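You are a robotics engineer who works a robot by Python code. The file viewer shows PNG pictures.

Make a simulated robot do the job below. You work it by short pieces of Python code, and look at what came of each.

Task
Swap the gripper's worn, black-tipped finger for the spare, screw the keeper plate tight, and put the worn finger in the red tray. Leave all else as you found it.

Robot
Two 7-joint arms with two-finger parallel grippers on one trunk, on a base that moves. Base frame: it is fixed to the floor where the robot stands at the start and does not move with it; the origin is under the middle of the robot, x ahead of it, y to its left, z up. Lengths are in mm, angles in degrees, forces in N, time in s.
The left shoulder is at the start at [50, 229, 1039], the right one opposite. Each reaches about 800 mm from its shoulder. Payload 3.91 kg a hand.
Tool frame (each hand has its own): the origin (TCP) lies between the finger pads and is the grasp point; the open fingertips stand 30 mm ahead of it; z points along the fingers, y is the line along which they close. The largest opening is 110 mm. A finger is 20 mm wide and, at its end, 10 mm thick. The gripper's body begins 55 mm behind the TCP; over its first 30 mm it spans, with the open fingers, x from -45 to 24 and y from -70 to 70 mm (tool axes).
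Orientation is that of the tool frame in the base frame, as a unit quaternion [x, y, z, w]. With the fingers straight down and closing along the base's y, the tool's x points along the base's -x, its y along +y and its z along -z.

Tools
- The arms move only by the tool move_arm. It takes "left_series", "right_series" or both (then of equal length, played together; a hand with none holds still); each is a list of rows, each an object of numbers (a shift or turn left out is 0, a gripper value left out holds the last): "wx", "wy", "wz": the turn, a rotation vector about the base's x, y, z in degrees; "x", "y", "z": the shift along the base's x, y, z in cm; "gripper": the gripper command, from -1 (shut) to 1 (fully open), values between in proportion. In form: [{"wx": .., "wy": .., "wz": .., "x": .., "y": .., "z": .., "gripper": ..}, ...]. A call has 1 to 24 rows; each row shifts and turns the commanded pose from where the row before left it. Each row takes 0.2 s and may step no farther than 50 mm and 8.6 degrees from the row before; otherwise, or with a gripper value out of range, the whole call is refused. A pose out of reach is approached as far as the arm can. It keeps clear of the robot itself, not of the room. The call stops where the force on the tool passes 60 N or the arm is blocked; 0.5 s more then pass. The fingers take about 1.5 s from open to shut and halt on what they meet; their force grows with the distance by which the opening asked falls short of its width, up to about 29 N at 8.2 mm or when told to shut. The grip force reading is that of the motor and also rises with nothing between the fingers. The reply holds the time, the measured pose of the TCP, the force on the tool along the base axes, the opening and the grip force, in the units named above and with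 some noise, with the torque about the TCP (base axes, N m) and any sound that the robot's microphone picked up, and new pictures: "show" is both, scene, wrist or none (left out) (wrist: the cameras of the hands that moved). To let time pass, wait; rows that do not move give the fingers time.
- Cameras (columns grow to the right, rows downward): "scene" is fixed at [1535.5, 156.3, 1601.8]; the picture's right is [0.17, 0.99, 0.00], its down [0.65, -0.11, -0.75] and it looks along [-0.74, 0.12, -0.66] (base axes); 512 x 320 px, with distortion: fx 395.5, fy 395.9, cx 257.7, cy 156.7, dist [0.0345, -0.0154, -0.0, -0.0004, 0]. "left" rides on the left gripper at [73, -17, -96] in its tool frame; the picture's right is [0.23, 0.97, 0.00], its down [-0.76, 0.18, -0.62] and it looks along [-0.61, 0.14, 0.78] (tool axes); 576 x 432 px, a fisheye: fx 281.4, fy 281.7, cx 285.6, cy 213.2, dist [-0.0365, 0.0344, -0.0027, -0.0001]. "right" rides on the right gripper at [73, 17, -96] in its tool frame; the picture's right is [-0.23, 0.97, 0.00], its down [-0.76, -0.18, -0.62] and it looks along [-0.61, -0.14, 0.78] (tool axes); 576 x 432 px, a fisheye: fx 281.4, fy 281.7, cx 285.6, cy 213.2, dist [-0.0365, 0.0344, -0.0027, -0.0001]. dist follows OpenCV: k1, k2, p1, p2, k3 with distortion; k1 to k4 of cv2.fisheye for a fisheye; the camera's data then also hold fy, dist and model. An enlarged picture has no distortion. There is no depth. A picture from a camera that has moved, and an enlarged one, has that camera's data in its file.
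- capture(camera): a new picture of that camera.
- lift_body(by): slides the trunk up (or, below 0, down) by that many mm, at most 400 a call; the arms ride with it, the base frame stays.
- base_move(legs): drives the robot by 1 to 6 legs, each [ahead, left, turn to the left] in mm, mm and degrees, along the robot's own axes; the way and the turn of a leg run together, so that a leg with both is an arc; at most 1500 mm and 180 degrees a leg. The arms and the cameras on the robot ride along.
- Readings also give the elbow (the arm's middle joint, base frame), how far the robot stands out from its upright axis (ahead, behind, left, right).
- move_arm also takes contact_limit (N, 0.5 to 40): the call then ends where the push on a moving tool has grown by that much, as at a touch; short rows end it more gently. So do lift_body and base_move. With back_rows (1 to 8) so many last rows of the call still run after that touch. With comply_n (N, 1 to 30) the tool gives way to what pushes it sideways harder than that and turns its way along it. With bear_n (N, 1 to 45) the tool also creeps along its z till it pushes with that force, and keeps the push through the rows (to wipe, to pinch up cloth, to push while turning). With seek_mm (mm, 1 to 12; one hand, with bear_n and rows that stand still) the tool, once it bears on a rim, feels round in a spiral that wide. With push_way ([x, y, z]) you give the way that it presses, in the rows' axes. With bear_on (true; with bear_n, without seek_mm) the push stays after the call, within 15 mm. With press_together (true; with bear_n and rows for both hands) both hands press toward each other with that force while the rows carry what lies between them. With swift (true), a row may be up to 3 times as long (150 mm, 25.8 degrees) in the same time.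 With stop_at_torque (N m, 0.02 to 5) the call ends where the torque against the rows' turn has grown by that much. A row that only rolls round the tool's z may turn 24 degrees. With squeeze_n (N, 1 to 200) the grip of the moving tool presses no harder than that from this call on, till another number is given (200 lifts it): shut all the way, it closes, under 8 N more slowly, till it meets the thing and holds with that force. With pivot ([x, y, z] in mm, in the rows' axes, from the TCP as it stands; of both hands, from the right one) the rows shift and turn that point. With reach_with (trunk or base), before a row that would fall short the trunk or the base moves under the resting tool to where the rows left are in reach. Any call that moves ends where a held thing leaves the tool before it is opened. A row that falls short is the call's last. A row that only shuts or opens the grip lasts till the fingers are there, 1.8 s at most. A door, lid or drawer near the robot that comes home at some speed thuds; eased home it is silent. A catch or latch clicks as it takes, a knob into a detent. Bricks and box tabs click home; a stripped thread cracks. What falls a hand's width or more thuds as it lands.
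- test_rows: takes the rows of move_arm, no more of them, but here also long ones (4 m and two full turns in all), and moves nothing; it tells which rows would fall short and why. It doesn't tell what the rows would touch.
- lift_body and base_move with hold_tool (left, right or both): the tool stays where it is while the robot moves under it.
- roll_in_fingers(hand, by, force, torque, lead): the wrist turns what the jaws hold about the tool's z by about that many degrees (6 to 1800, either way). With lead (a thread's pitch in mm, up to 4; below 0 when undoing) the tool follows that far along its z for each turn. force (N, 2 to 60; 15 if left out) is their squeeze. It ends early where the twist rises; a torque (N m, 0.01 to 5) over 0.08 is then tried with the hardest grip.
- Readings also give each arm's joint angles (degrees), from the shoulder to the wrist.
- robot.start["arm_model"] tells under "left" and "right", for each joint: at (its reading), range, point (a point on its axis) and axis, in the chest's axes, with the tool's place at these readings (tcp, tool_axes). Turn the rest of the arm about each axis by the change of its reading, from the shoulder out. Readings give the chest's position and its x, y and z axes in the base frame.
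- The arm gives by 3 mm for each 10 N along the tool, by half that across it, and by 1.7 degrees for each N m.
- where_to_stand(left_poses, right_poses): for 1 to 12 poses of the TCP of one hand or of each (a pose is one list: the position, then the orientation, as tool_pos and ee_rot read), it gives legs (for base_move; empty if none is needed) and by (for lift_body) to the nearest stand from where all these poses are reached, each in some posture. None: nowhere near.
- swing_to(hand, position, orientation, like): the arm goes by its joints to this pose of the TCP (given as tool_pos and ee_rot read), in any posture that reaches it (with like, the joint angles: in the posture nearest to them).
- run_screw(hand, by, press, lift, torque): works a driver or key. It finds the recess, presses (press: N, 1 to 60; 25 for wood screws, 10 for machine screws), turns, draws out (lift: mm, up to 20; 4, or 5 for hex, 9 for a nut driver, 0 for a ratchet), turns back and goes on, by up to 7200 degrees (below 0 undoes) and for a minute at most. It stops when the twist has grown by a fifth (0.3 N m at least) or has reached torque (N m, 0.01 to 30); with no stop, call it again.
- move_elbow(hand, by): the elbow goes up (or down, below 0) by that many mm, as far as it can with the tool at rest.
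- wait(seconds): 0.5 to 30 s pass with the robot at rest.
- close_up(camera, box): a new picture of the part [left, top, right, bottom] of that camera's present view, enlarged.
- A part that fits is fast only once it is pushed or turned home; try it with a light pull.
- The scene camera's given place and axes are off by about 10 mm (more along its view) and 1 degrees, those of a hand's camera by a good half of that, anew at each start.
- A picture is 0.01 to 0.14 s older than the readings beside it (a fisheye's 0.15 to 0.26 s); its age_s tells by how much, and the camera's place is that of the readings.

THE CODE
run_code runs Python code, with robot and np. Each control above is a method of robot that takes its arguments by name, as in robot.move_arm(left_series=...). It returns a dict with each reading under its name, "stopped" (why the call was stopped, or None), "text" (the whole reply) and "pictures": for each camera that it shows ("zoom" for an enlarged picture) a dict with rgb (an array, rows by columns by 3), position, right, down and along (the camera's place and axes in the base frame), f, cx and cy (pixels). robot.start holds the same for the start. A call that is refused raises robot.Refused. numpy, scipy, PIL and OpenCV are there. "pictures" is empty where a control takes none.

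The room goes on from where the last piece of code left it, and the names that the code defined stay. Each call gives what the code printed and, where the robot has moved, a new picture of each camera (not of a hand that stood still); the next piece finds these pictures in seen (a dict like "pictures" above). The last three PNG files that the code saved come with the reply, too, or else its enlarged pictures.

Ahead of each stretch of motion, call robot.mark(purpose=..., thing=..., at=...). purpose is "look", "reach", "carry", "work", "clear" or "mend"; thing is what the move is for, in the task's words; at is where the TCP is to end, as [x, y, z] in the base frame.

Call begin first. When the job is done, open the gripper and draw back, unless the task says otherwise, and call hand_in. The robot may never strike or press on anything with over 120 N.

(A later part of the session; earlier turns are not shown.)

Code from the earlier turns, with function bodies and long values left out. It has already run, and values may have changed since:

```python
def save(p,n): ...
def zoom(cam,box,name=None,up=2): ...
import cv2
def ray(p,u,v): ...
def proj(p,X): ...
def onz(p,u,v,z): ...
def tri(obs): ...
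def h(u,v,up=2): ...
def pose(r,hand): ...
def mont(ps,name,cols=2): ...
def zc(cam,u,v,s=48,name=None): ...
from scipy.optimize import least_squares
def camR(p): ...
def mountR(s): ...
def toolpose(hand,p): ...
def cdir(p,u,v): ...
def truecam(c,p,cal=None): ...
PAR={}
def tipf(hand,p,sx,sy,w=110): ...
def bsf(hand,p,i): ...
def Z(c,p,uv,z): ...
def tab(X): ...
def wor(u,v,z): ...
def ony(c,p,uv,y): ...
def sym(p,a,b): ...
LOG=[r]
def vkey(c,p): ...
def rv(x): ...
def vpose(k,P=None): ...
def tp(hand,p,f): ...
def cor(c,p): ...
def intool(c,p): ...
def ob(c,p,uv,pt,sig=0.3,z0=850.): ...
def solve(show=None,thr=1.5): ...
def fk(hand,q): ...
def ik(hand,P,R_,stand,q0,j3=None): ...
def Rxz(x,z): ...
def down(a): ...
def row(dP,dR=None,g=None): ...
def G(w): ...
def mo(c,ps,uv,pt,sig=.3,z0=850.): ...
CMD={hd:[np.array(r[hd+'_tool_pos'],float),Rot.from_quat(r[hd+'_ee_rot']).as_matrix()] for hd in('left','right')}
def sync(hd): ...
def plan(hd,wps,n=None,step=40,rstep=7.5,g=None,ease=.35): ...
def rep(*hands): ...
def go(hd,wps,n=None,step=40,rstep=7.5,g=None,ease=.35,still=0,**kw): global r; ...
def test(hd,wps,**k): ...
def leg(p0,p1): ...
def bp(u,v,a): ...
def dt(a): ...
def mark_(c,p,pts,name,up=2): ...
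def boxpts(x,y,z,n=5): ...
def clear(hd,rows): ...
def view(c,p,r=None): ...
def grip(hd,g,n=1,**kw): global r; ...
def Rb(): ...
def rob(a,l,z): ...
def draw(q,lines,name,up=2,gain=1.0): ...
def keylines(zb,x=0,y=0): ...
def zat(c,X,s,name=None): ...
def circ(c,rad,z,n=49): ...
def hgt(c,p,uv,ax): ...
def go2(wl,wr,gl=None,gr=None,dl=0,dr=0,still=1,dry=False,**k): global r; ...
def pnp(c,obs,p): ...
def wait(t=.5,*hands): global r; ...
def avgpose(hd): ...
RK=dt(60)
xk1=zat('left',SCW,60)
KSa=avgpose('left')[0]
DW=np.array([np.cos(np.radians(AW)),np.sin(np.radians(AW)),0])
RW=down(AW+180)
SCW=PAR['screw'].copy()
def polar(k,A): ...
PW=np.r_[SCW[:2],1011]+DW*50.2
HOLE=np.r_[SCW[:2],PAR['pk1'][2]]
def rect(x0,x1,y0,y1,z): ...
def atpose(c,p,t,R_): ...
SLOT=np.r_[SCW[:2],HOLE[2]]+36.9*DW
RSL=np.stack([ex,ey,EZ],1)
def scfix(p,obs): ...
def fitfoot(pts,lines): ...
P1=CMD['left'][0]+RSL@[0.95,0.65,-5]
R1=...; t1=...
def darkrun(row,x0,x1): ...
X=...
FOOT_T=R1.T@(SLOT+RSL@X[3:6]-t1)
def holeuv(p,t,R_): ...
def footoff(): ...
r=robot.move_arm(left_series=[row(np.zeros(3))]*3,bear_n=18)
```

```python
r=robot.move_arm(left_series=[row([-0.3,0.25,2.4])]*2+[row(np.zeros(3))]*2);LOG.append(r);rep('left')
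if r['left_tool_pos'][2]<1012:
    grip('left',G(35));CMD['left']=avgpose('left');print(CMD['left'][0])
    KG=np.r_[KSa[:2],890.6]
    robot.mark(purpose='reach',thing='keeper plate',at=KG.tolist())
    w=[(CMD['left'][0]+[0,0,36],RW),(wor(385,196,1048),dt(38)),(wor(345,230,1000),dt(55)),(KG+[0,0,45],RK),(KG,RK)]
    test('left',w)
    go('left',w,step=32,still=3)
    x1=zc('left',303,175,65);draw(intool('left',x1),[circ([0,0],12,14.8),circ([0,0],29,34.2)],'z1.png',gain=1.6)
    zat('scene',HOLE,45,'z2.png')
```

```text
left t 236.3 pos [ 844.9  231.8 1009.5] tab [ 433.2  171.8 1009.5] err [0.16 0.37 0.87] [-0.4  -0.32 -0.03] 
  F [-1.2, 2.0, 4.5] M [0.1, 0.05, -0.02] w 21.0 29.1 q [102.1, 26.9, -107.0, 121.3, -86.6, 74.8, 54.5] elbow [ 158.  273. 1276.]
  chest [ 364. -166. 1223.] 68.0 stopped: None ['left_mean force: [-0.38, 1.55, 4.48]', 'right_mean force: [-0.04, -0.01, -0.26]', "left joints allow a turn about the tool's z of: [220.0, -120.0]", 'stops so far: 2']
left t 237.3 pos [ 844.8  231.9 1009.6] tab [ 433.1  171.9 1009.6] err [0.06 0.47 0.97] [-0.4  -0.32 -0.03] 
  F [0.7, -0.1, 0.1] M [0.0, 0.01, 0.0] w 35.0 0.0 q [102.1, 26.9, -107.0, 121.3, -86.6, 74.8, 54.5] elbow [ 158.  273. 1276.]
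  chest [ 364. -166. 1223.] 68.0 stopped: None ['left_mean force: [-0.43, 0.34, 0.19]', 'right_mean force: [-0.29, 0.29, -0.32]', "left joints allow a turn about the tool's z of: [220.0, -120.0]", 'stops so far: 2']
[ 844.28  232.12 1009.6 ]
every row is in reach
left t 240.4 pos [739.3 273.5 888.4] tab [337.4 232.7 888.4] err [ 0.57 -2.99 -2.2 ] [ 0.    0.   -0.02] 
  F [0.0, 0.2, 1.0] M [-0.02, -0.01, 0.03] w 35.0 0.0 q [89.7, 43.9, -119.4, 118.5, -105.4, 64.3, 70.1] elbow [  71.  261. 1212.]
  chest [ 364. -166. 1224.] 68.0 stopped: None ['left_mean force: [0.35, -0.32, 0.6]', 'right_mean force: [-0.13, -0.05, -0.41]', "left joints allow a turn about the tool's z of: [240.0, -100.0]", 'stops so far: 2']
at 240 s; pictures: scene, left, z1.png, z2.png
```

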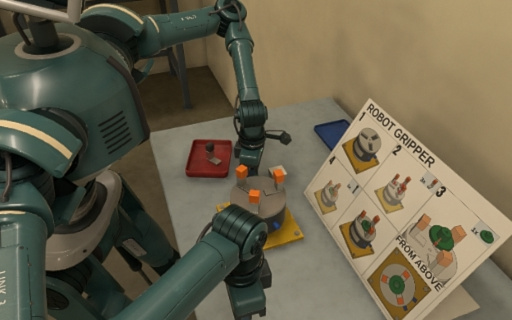

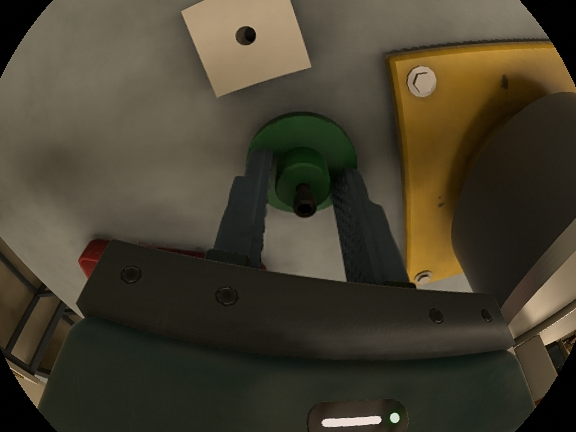

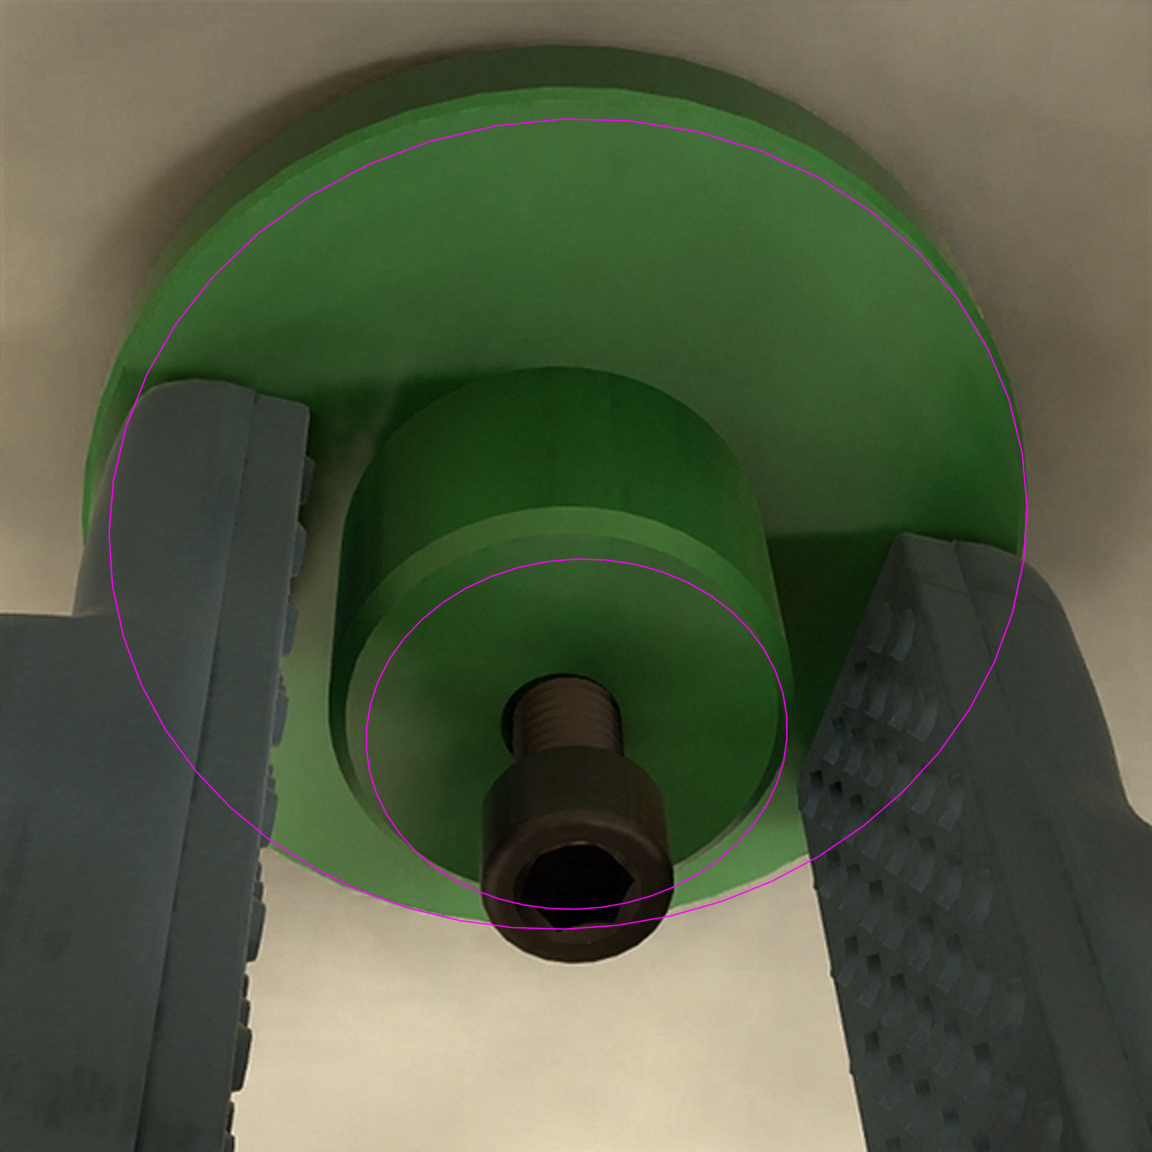

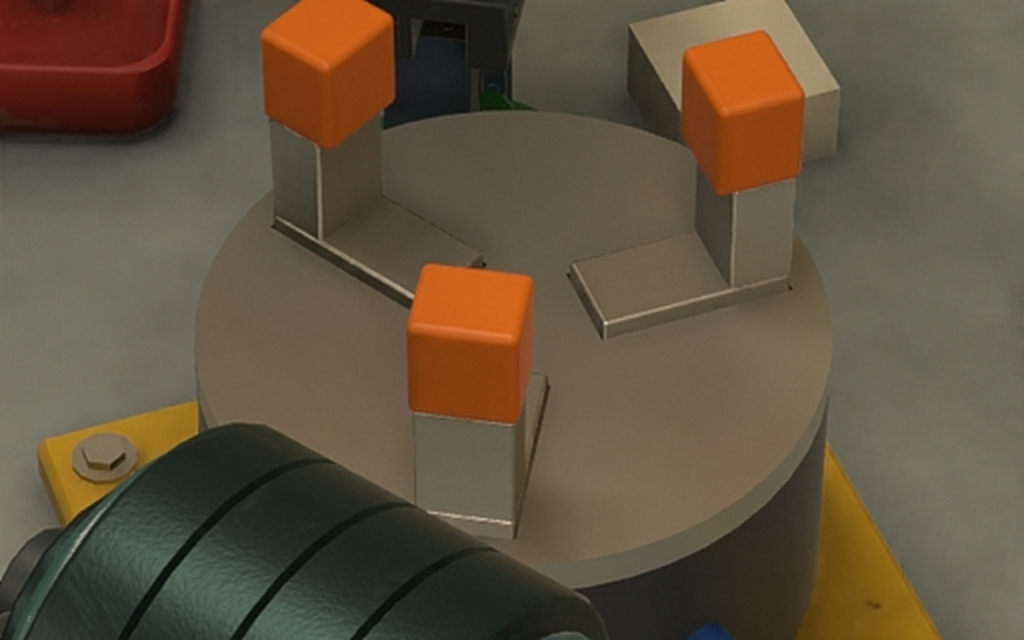

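```python
a=avgpose('left')[0];print(a)
grip('left',-1)
a=(a+avgpose('left')[0])/2;ZK=a[2]-849.7
CMD['left'][0]=CMD['left'][0]+0.6*(a-CMD['left'][0])
PK2=np.r_[SCW[:2],951.7+ZK]-RK@[2.2,0,0]
robot.mark(purpose='carry',thing='keeper plate',at=PK2.tolist())
w=[(wor(339,235,985),RK),(wor(370,228,1065),RK),(wor(440,206,1078),RK),(PK2+[0,0,68],RK),(PK2+[0,0,10],RK)]
go('left',w,step=32,still=3)
j1=zc('left',303,170,65,'z1.png')
y3=[zat('left',PAR[n],18) for n in('b4','b3','wbh','pk5')];mont(y3,'z2.png')
j2=zat('scene',HOLE+[0,0,20],30,'z3.png')
```

```text
[739.94 273.6  888.66]
left t 241.2 pos [739.2 273.6 888.5] tab [337.3 232.8 888.5] err [ 0.47 -2.89 -2.1 ] [ 0.    0.   -0.02] 
  F [-0.3, 0.8, 0.3] M [0.02, 0.02, 0.0] w 25.3 28.8 q [89.7, 44.0, -119.4, 118.5, -105.4, 64.4, 70.1] elbow [  71.  261. 1212.]
  chest [ 364. -166. 1224.] 68.0 stopped: None ['left_mean force: [0.19, 0.08, 0.07]', 'right_mean force: [0.05, -0.02, -0.44]', "left joints allow a turn about the tool's z of: [240.0, -100.0]", 'stops so far: 2']
left t 245.1 pos [881.8 262.5 997.4] tab [475.2 195.  997.4] err [ 0.13 -0.49 -3.3 ] [-0.16  0.03 -0.02] 
  F [0.2, 1.3, -2.2] M [0.01, 0.0, -0.05] w 25.3 28.7 q [100.8, 20.2, -107.9, 110.0, -85.0, 73.4, 79.6] elbow [ 194.  275. 1272.]
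  chest [ 363. -164. 1223.] 68.0 stopped: None ['left_mean force: [-0.28, 0.07, -1.09]', 'right_mean force: [-0.02, 0.26, -0.1]', "left joints allow a turn about the tool's z of: [250.0, -90.0]", 'stops so far: 2']
at 245 s; pictures: scene, left, z1.png, z2.png, z3.png
```

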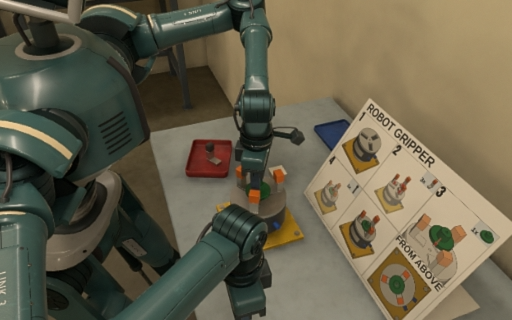

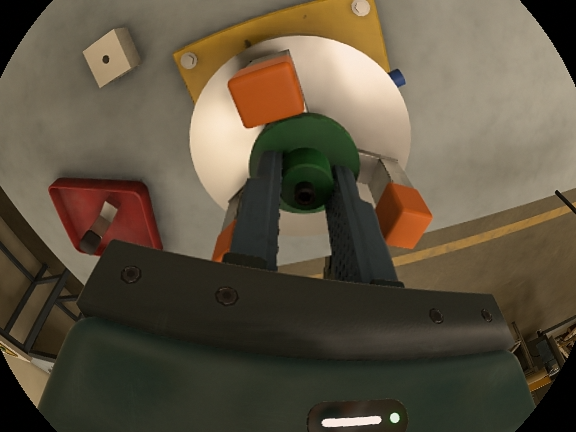

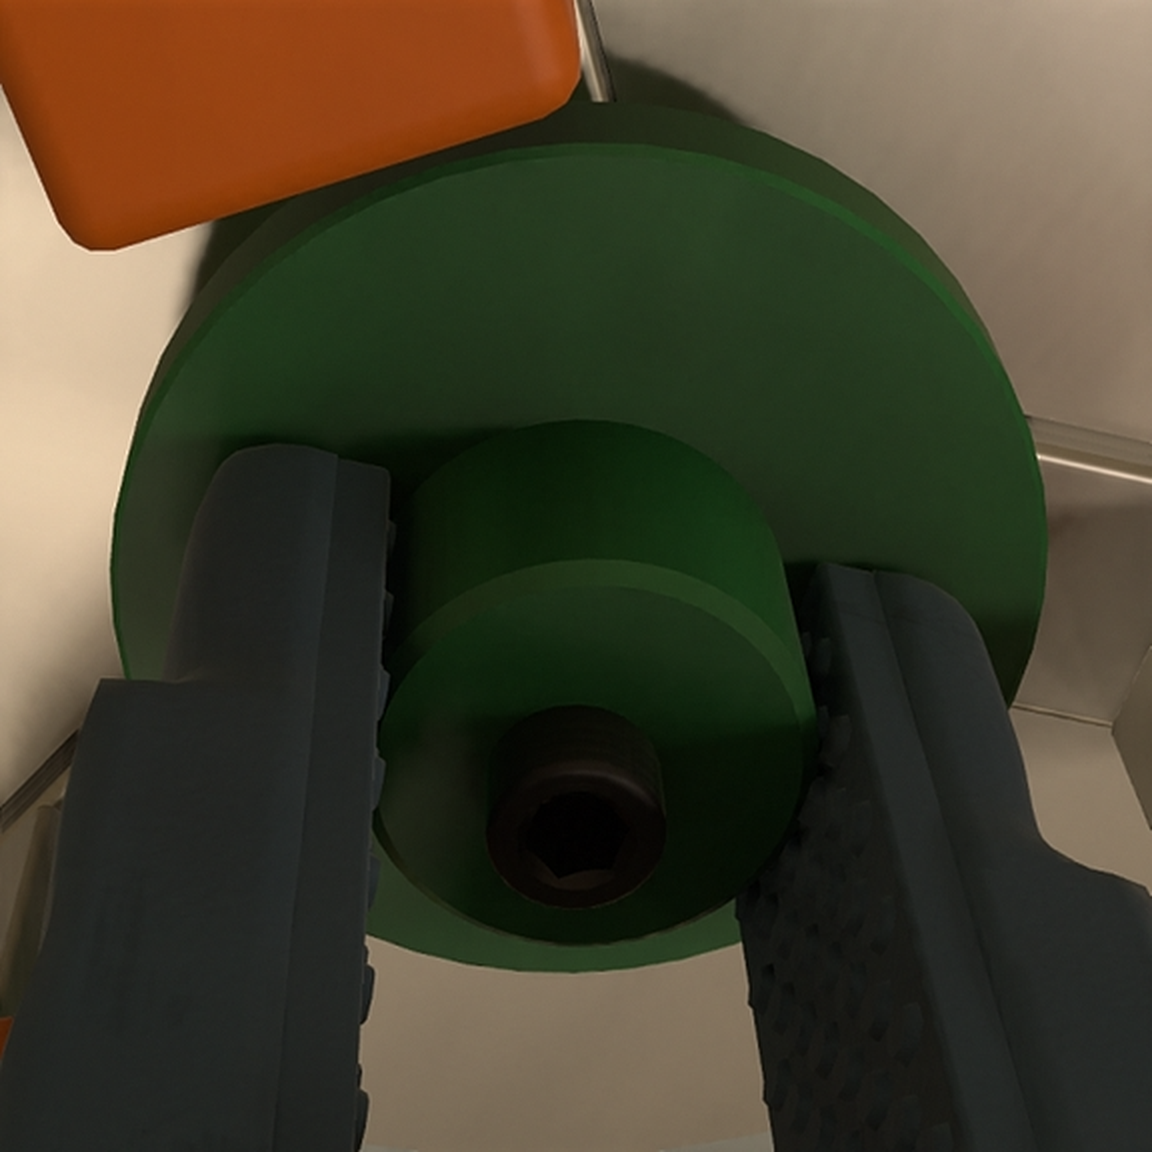

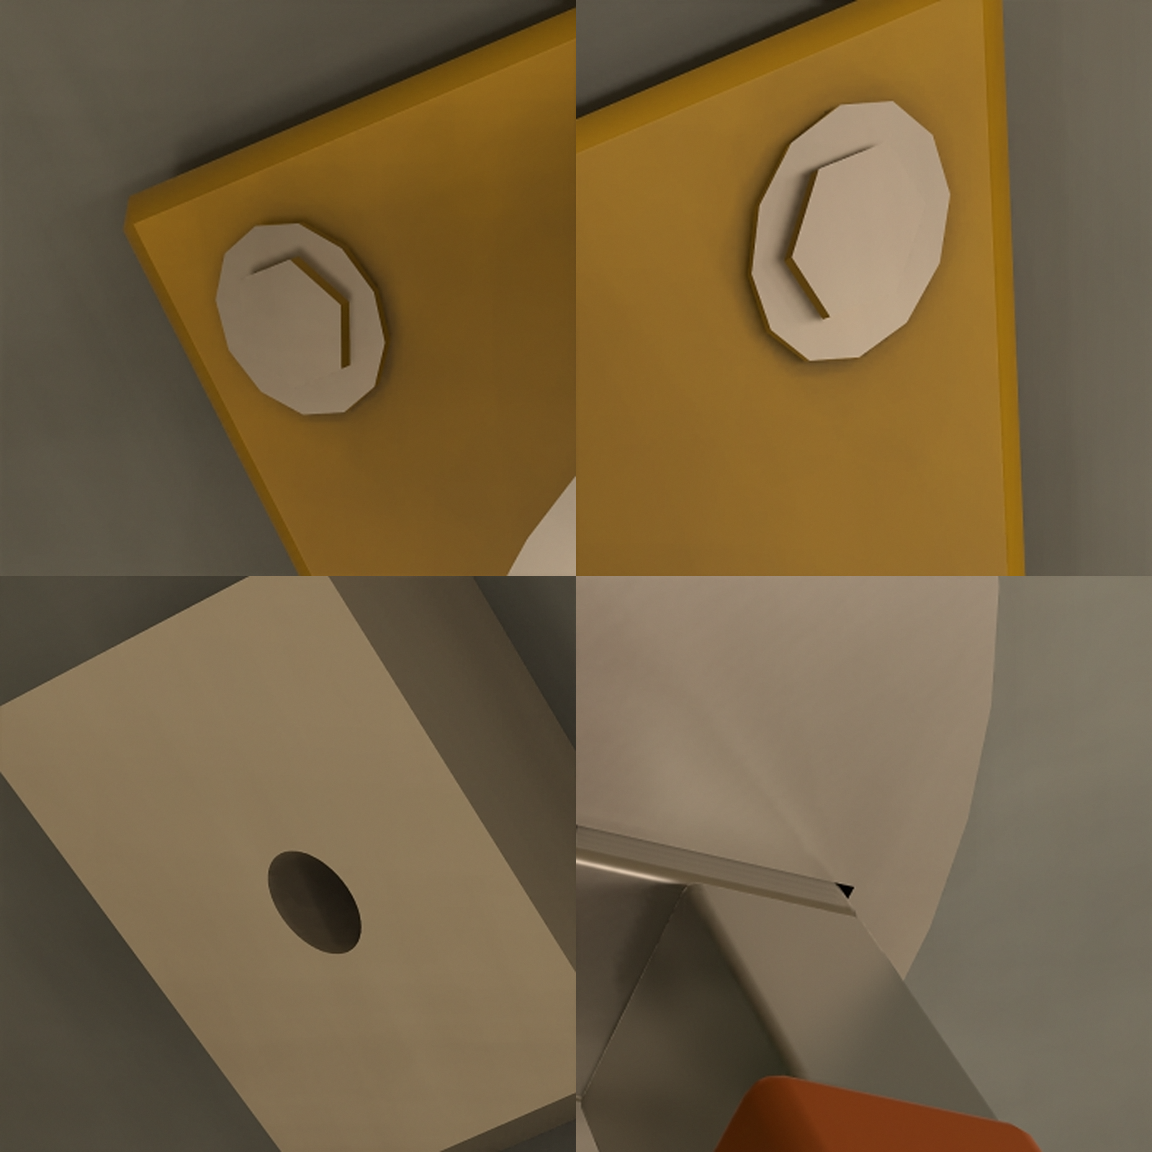

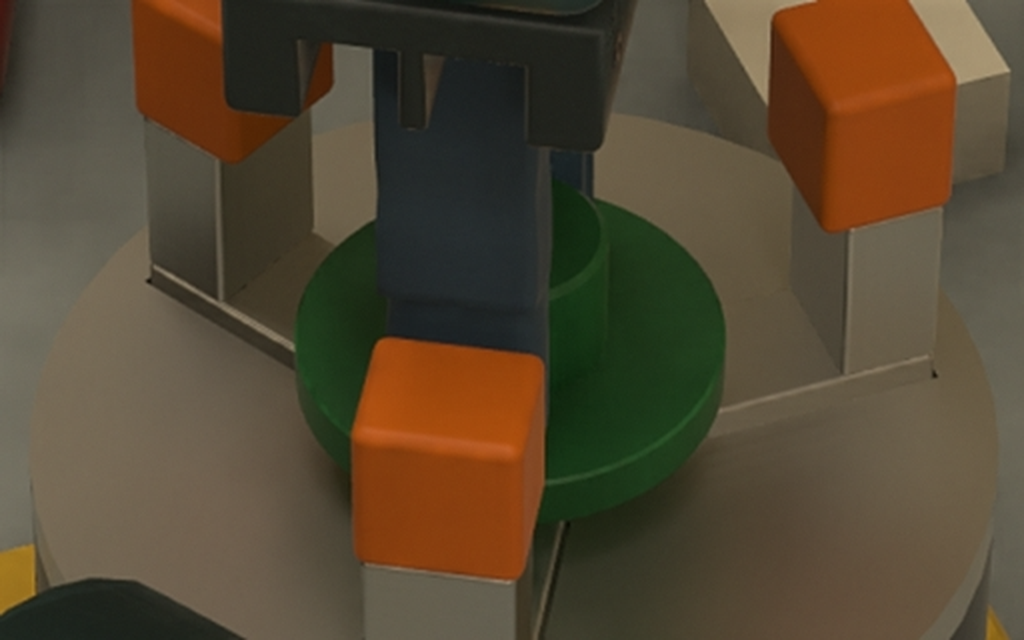

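```python
t2,R2=pnp('left',[(y3[0],(300.5,319),PAR['b4']),(y3[1],(851.5-576,230.5),PAR['b3']),(y3[2],(314.5,902-576),PAR['wbh']),(y3[3],(855-576,887-576),PAR['pk5'])],j1)
print(t2,t2-CMD['left'][0])
def fitkeeper(obs):
    def f(x):
        e=[]
        for q,uv,rad,dz,s in obs:
            X=onz(q,*uv,x[2]+dz);e.append((np.linalg.norm(X[:2]-x[:2])-(x[3] if rad is None else rad))/s)
        return np.r_[e,(x[3]-29)/.3]
    s=least_squares(f,np.r_[SCW[:2],955,29]);print('keeper off',s.x[:2]-SCW[:2],'bottom z',s.x[2],'r',s.x[3],'+-',np.sqrt(np.diag(np.linalg.pinv(s.jac.T@s.jac))),s.fun.round(1));return s.x
ql=atpose('left',j1,t2,R2);qs=scfix(j2,[(h(145,281),PAR['pk1']),(h(938,377),PAR['pk4'])])
K=fitkeeper([(ql,h(*uv),None,6.3,.1) for uv in[(590,142),(111,575),(1047,540)]]+[(ql,h(570,973),28.7,6.7,.2),(ql,h(610,101),28.9,.5,.2),(ql,h(595,559),13,25,.1),(ql,h(595,586),12,26,.1),(ql,h(585,419),13,7,.15)]
  +[(qs,h(*uv),None,6.3,.15) for uv in[(294.5,343),(725.5,343)]]+[(qs,h(680,246),28.8,6.6,.2),(qs,h(600,511),28.9,.5,.2)])
print('head',onz(ql,*h(576,833),K[2]+31.5)[:2]-SCW[:2])
```

```text
pnp d [ 0.07 -0.09 -0.04  0.64  0.34 -0.62] res 0.11853847788517413
[882.35 261.83 998.76] [ 0.68 -1.16 -1.94]
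scene shift [[0.11, 0.07, -0.1], [-0.07, -0.3, -0.01]]
keeper off [ 0.92 -0.78] bottom z 960.7816154461393 r 28.905743530309792 +- [0.07 0.07 0.13 0.05] [-2.4  1.4  0.4  2.9  0.6  2.   1.6 -2.   0.1  0.6  0.8  2.5 -0.3]
head [-0.06 -0.49]
at 245 s; pictures: none, as the robot has not moved
```

```python
KT_=R2.T@(K[:3]-t2)
P2=CMD['left'][0]+[-0.7,0.65,-2]
go('left',[(P2,RK)],n=1)
go('left',[(P2+[0,0,-10.5],RK)],n=7,ease=0,contact_limit=2.5)
if not r['stopped']: wait(.5,'left')
j1b=zc('left',303,170,65);draw(intool('left',j1b),[],'z1.png',gain=2)
y3b=[zat('left',PAR[n],18) for n in('b4','b3','wbh','pk5')];mont(y3b,'z2.png')
j2b=zat('scene',HOLE+[0,0,20],30,'z3.png')
```

```text
left t 245.7 pos [880.1 263.6 995.3] tab [473.8 196.4 995.3] err [-0.87 -0.04 -3.4 ] [-0.16  0.03 -0.02] 
  F [0.8, -0.3, -0.6] M [-0.02, -0.02, 0.01] w 25.3 29.2 q [100.5, 20.4, -108.1, 109.9, -85.3, 73.2, 79.3] elbow [ 196.  272. 1272.]
  chest [ 363. -164. 1223.] 68.0 stopped: None ["left joints allow a turn about the tool's z of: [250.0, -90.0]", 'stops so far: 2']
left t 247.6 pos [879.1 263.  988.8] tab [472.7 196.  988.8] err [-1.87 -0.64  0.6 ] [ 0.    0.   -0.02] 
  F [-0.5, -0.1, -0.6] M [0.01, 0.02, 0.03] w 25.3 29.2 q [100.0, 20.3, -108.5, 110.0, -86.1, 72.8, 79.6] elbow [ 197.  272. 1269.]
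  chest [ 363. -164. 1223.] 68.0 stopped: stopped in row 7 (left hand): the force on the tool changed by as much as was asked; the commanded pose now lies on the row's line, as far along as the tool got ["left joints allow a turn about the tool's z of: [250.0, -90.0]", 'stops so far: 2', "stopped in row 7 (left hand): the force on the tool changed by as much as was asked; the commanded pose now lies on the row's line, as far along as the tool got"]
at 248 s; pictures: scene, left, z1.png, z2.png, z3.png
```

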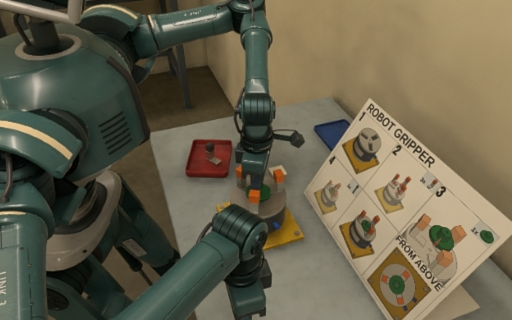

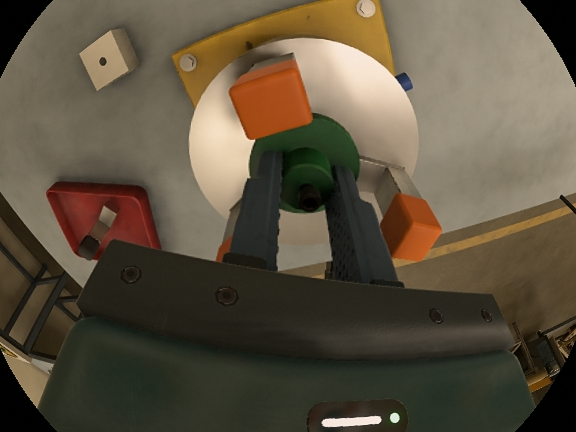

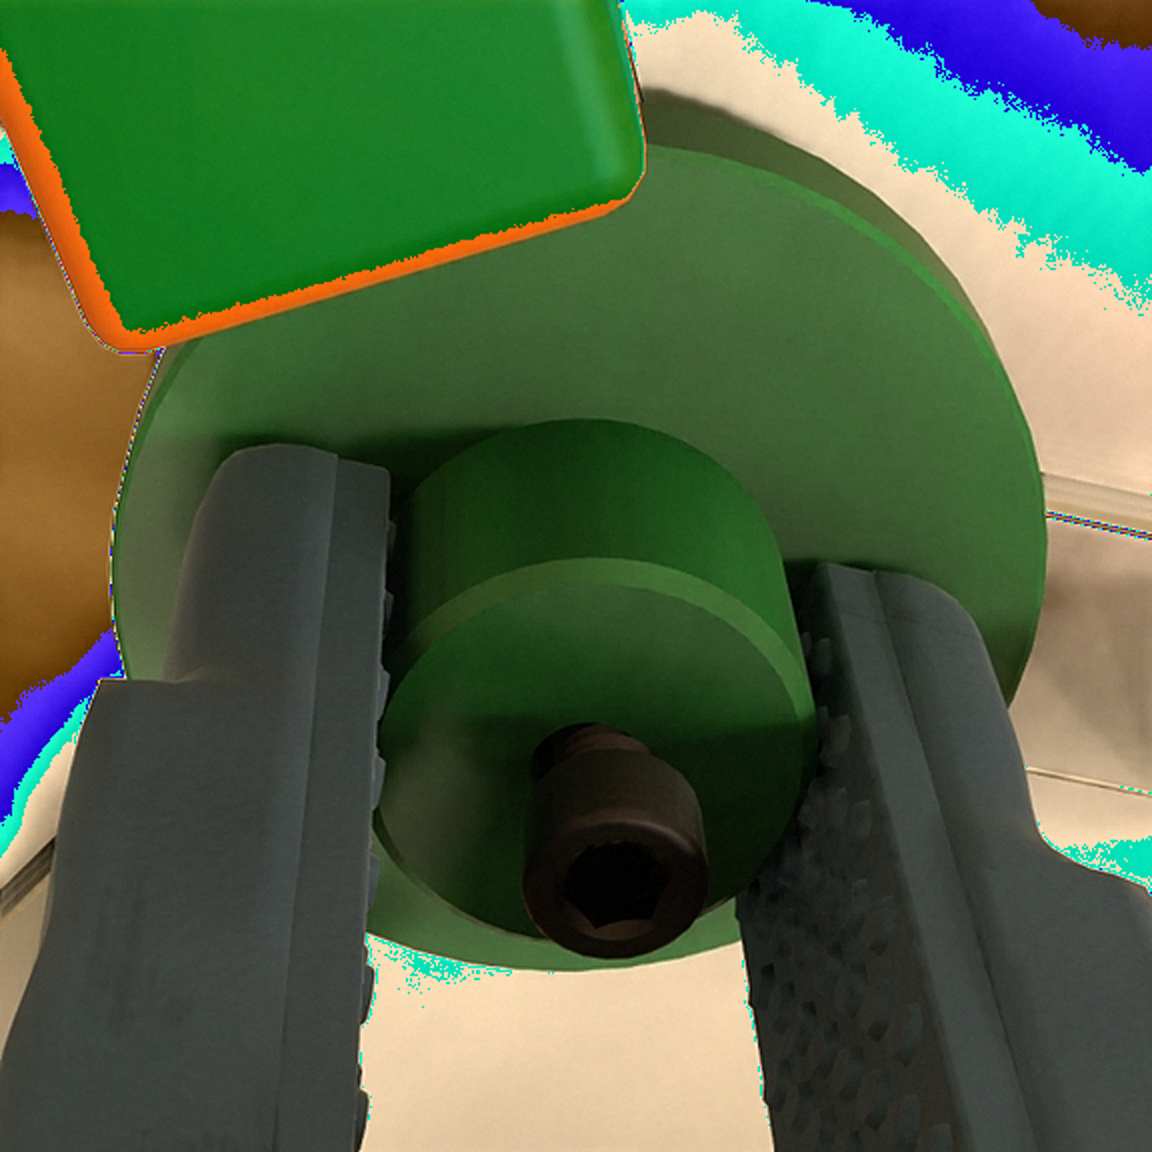

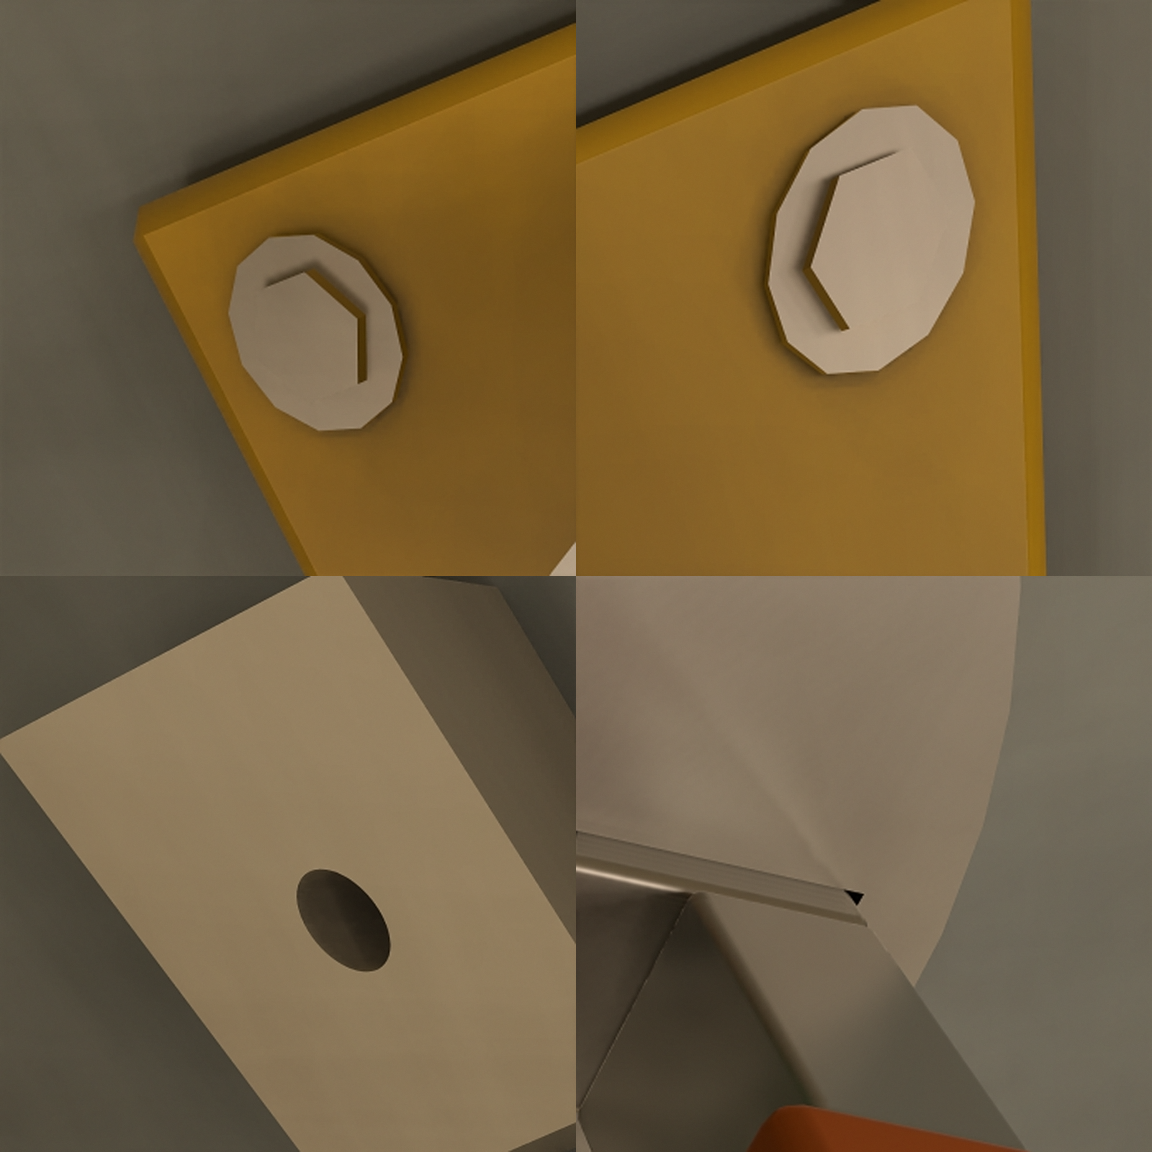

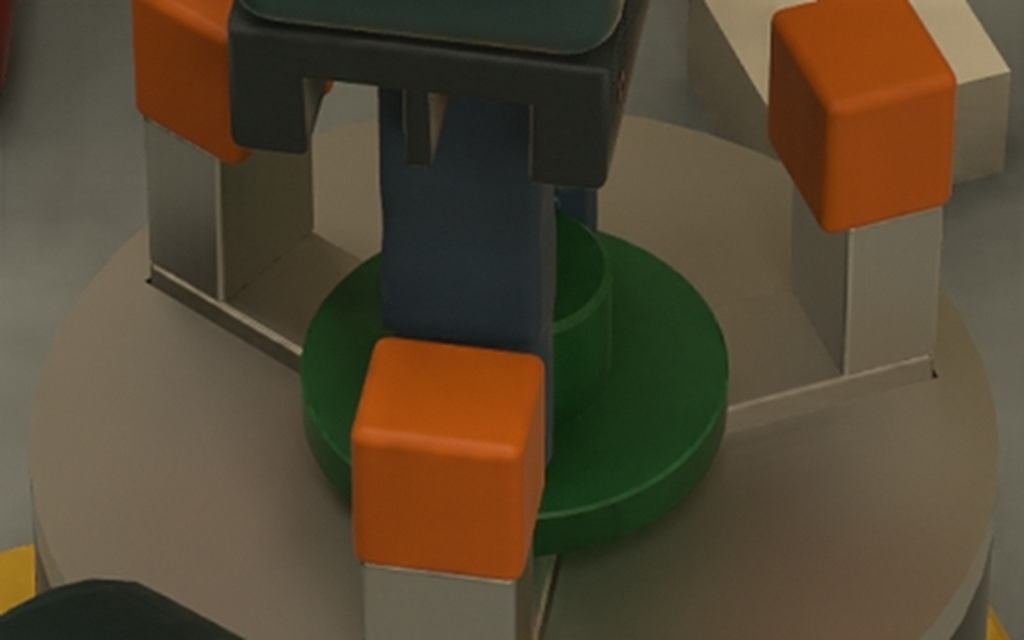

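```python
t3,R3=pnp('left',[(y3b[0],(315.5,332.5),PAR['b4']),(y3b[1],(871.5-576,239.5),PAR['b3']),(y3b[2],(343.5,920-576),PAR['wbh']),(y3b[3],(865-576,894-576),PAR['pk5'])],j1b)
Kc=t3+R3@KT_;print(t3,'keeper',Kc-[*SCW[:2],0])
ql=atpose('left',j1b,t3,R3)
for rise in(3,4,5,6,7): print(rise,onz(ql,*h(616,881),983.4+rise)[:2]-SCW[:2])
for rise in(3,4,5,6): print('before',rise,onz(intool('left',xk1),*h(599,655),9.1-rise))
```

```text
pnp d [ 0.07 -0.06 -0.1  -0.68  1.37  0.12] res 0.15379198402754213
[880.43 262.78 990.71] keeper [ -1.01   0.21 952.73]
3 [-0.05 -1.36]
4 [-0.06 -0.62]
5 [-0.07  0.11]
6 [-0.08  0.85]
7 [-0.09  1.59]
before 3 [-1.15 -0.12  6.1 ]
before 4 [-0.44 -0.35  5.1 ]
before 5 [ 0.27 -0.58  4.1 ]
before 6 [ 0.98 -0.81  3.1 ]
at 248 s; pictures: none, as the robot has not moved
```

```python
def draw(q,lines,name,up=2,gain=1.0,_d=draw): _d(q,lines,name,up,float(gain))
CMD['left']=[t3+[0,0,-.6],RK]
go('left',[(CMD['left'][0]+[0.7,0,-.5],RK)],n=1)
PH=np.r_[SCW[:2],1014.3]
robot.mark(purpose='reach',thing='keeper plate screw',at=PH.tolist())
grip('left',G(32))
go('left',[(PH+[0,0,-3],RK)],n=3)
go('left',[(PH,RK)],n=1,g=G(18),still=3)
j3=zc('left',303,170,50);draw(intool('left',j3),[circ([0,0],4.9,26),circ([0,0],12,36.4)],'z1.png',gain=1.8)
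j4=zat('scene',HOLE+[0,0,30],30,'z2.png');print(avgpose('left')[0])
```

```text
left t 247.9 pos [879.1 263.  988.8] tab [472.7 196.  988.8] err [-2.03  0.22 -0.81] [ 0.    0.   -0.02] 
  F [0.8, -0.5, 0.2] M [0.01, 0.02, -0.03] w 25.3 29.3 q [100.0, 20.3, -108.5, 110.0, -86.1, 72.8, 79.6] elbow [ 197.  272. 1269.]
  chest [ 363. -164. 1223.] 68.0 stopped: None ["left joints allow a turn about the tool's z of: [250.0, -90.0]", 'stops so far: 2']
left t 248.5 pos [879.  263.  988.8] tab [472.6 196.  988.8] err [-2.13  0.22 -0.81] [ 0.    0.   -0.02] 
  F [-0.5, -0.6, 0.1] M [-0.02, 0.0, -0.02] w 32.0 0.1 q [100.0, 20.3, -108.5, 110.0, -86.1, 72.8, 79.6] elbow [ 197.  272. 1269.]
  chest [ 363. -164. 1223.] 68.0 stopped: None ['left_mean force: [0.34, 0.55, -0.22]', 'right_mean force: [-0.03, -0.15, -0.41]', "left joints allow a turn about the tool's z of: [250.0, -90.0]", 'stops so far: 2']
left t 249.4 pos [ 883.1  265.1 1011.4] tab [ 477.   197.3 1011.4] err [0.71 0.03 0.1 ] [ 0.    0.   -0.02] 
  F [0.2, 0.6, -0.5] M [0.02, 0.01, 0.0] w 32.0 0.0 q [101.3, 20.4, -107.1, 109.7, -84.2, 74.2, 78.9] elbow [ 195.  272. 1282.]
  chest [ 365. -165. 1230.] 68.0 stopped: None ["left joints allow a turn about the tool's z of: [250.0, -90.0]", 'stops so far: 2']
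left t 250.3 pos [ 882.8  263.9 1014.8] tab [ 476.5  196.1 1014.8] err [ 0.41 -1.17  0.5 ] [ 0.    0.   -0.02] 
  F [0.3, 0.5, -0.5] M [0.0, 0.04, -0.04] w 18.3 0.1 q [101.5, 20.5, -106.8, 109.7, -83.9, 74.5, 78.8] elbow [ 198.  272. 1281.]
  chest [ 365. -164. 1230.] 68.0 stopped: None ['left_mean force: [0.09, -0.05, 0.19]', 'right_mean force: [0.07, -0.13, -0.41]', "left joints allow a turn about the tool's z of: [250.0, -90.0]", 'stops so far: 2']
[ 882.98  264.34 1014.07]
at 250 s; pictures: scene, left, z1.png, z2.png
```

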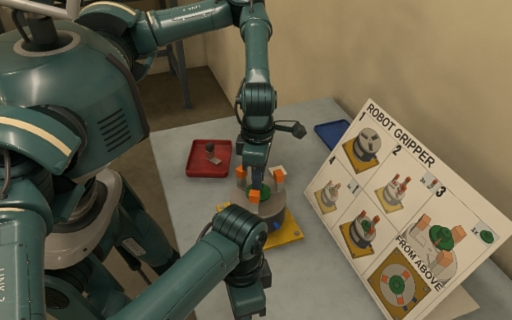

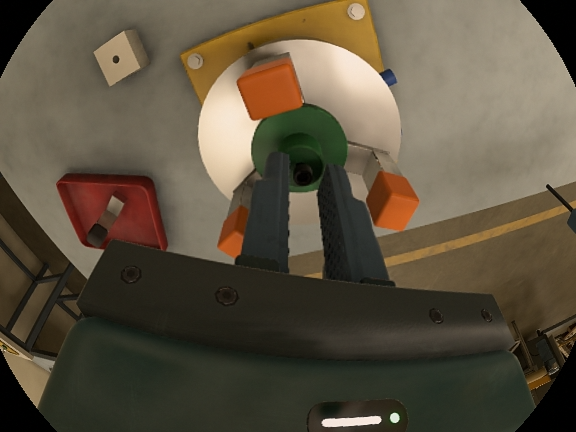

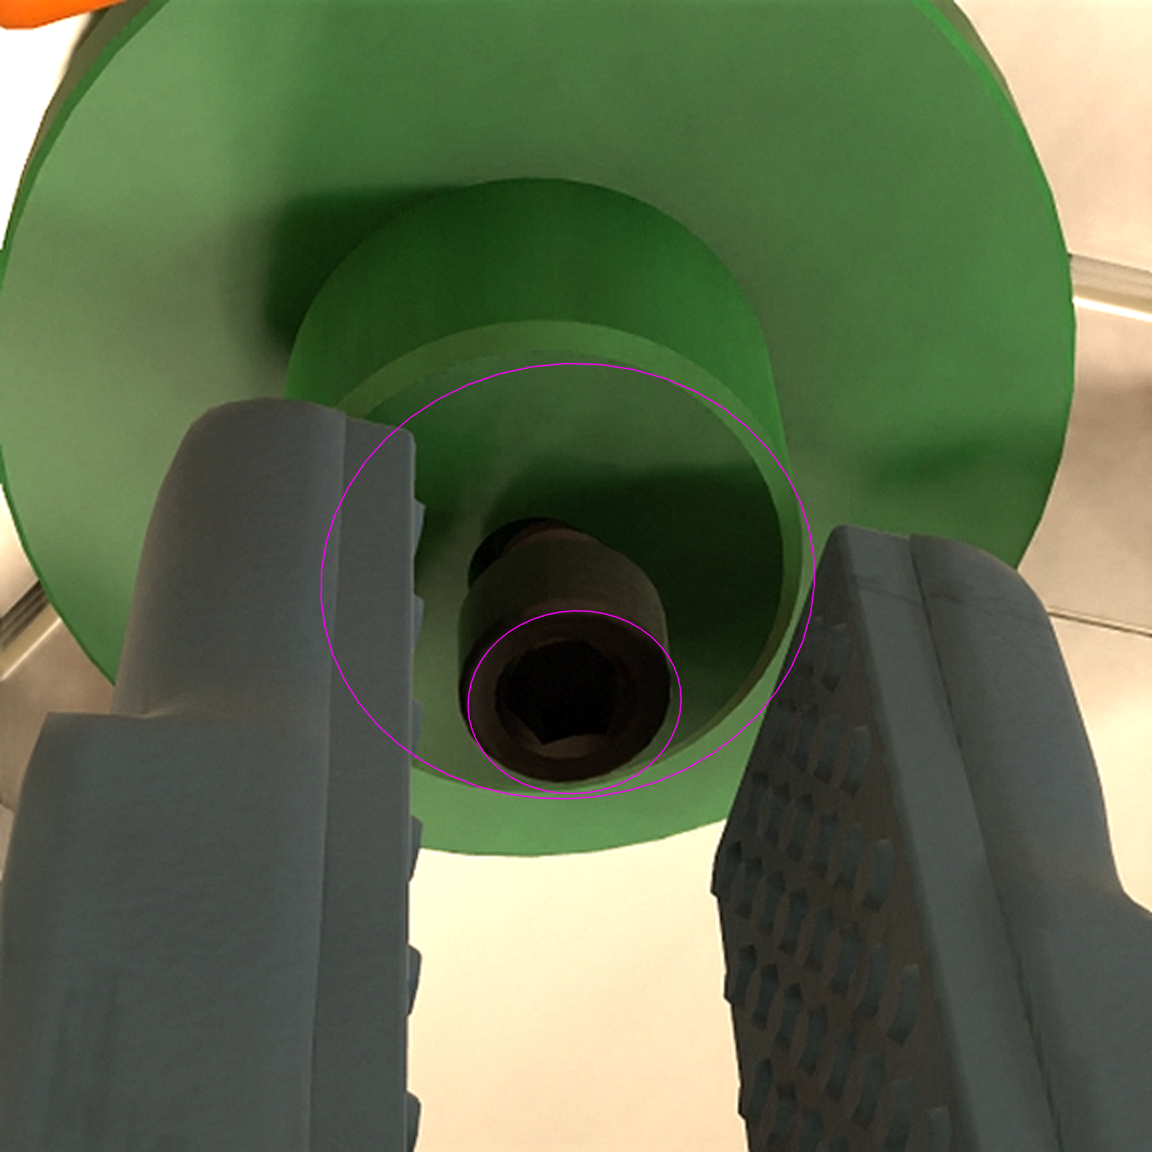

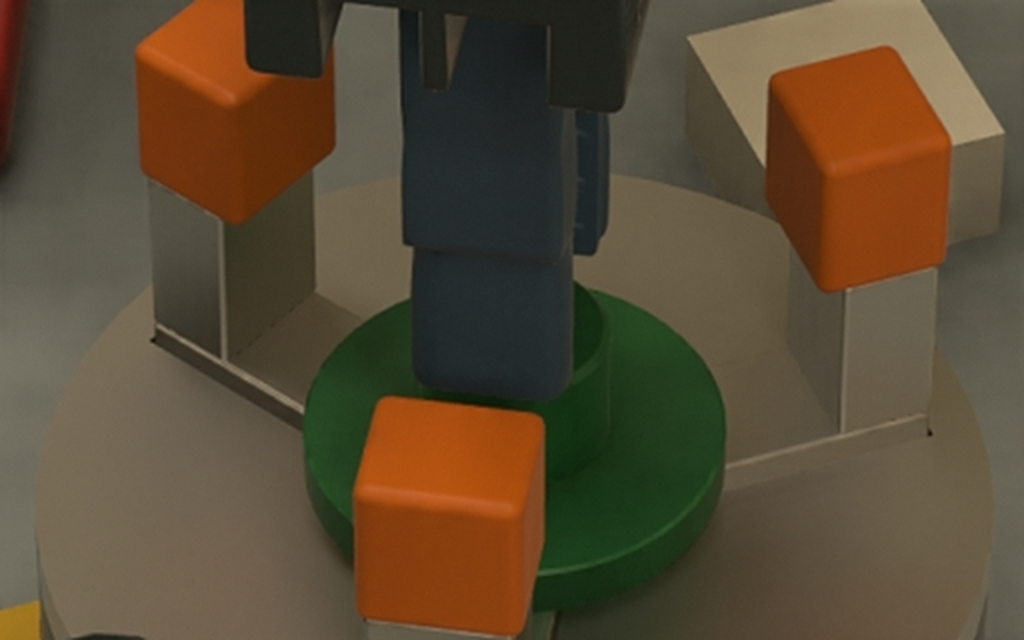

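```python
robot.mark(purpose='work',thing='keeper plate screw',at=(PH+[0,0,-5]).tolist())
r=robot.roll_in_fingers(hand='left',by=1800,force=15,lead=1);LOG.append(r);rep('left')
j3=zc('left',303,170,50);draw(intool('left',j3),[],'z1.png',gain=1.8)
j4=zat('scene',HOLE+[0,0,30],30,'z2.png');j5=zat('right',SCW,25,'z3.png')
```

```text
left t 311.9 pos [ 882.8  265.  1010.5] tab [ 476.7  197.2 1010.5] err [ 0.41 -0.07 -3.8 ] [ -0.49   1.62 178.16] 
  F [0.1, 0.5, -0.3] M [-0.02, -0.01, 0.02] w 15.8 0.0 q [81.8, 22.8, -86.3, 109.2, -96.0, 92.6, -103.8] elbow [ 183.  276. 1189.]
  chest [ 365. -164. 1230.] 68.0 stopped: None ['left_mean force: [0.35, -0.09, 0.1]', 'right_mean force: [-0.07, -0.1, -0.05]', 'stops so far: 2', 'fingers rolled: 1800.0', 'strokes: 11']
Traceback (most recent call last):
  File "code73", line 5, in <module>
    j4=zat('scene',HOLE+[0,0,30],30,'z2.png');j5=zat('right',SCW,25,'z3.png')
                                                 ~~~^^^^^^^^^^^^^^^^^^^^^^^^^
  File "code36", line 16, in zat
    p=robot.capture(camera=c)['pictures'][c];u,v=proj(cor(c,p),X)[0];return zc(c,u,v,s,name)
                                                                            ~~^^^^^^^^^^^^^^
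  File "code8", line 11, in zc
    return zoom(cam,[int(max(0,u-sx)),int(max(0,v-sy)),int(min(W,u+sx)),int(min(H,v+sy))],name)
  File "code2", line 3, in zoom
    r=robot.close_up(camera=cam,box=box); p=r['pictures']['zoom']
Refused: the box must be [left, top, right, bottom]
at 312 s; pictures: scene, left, z1.png, z2.png
```

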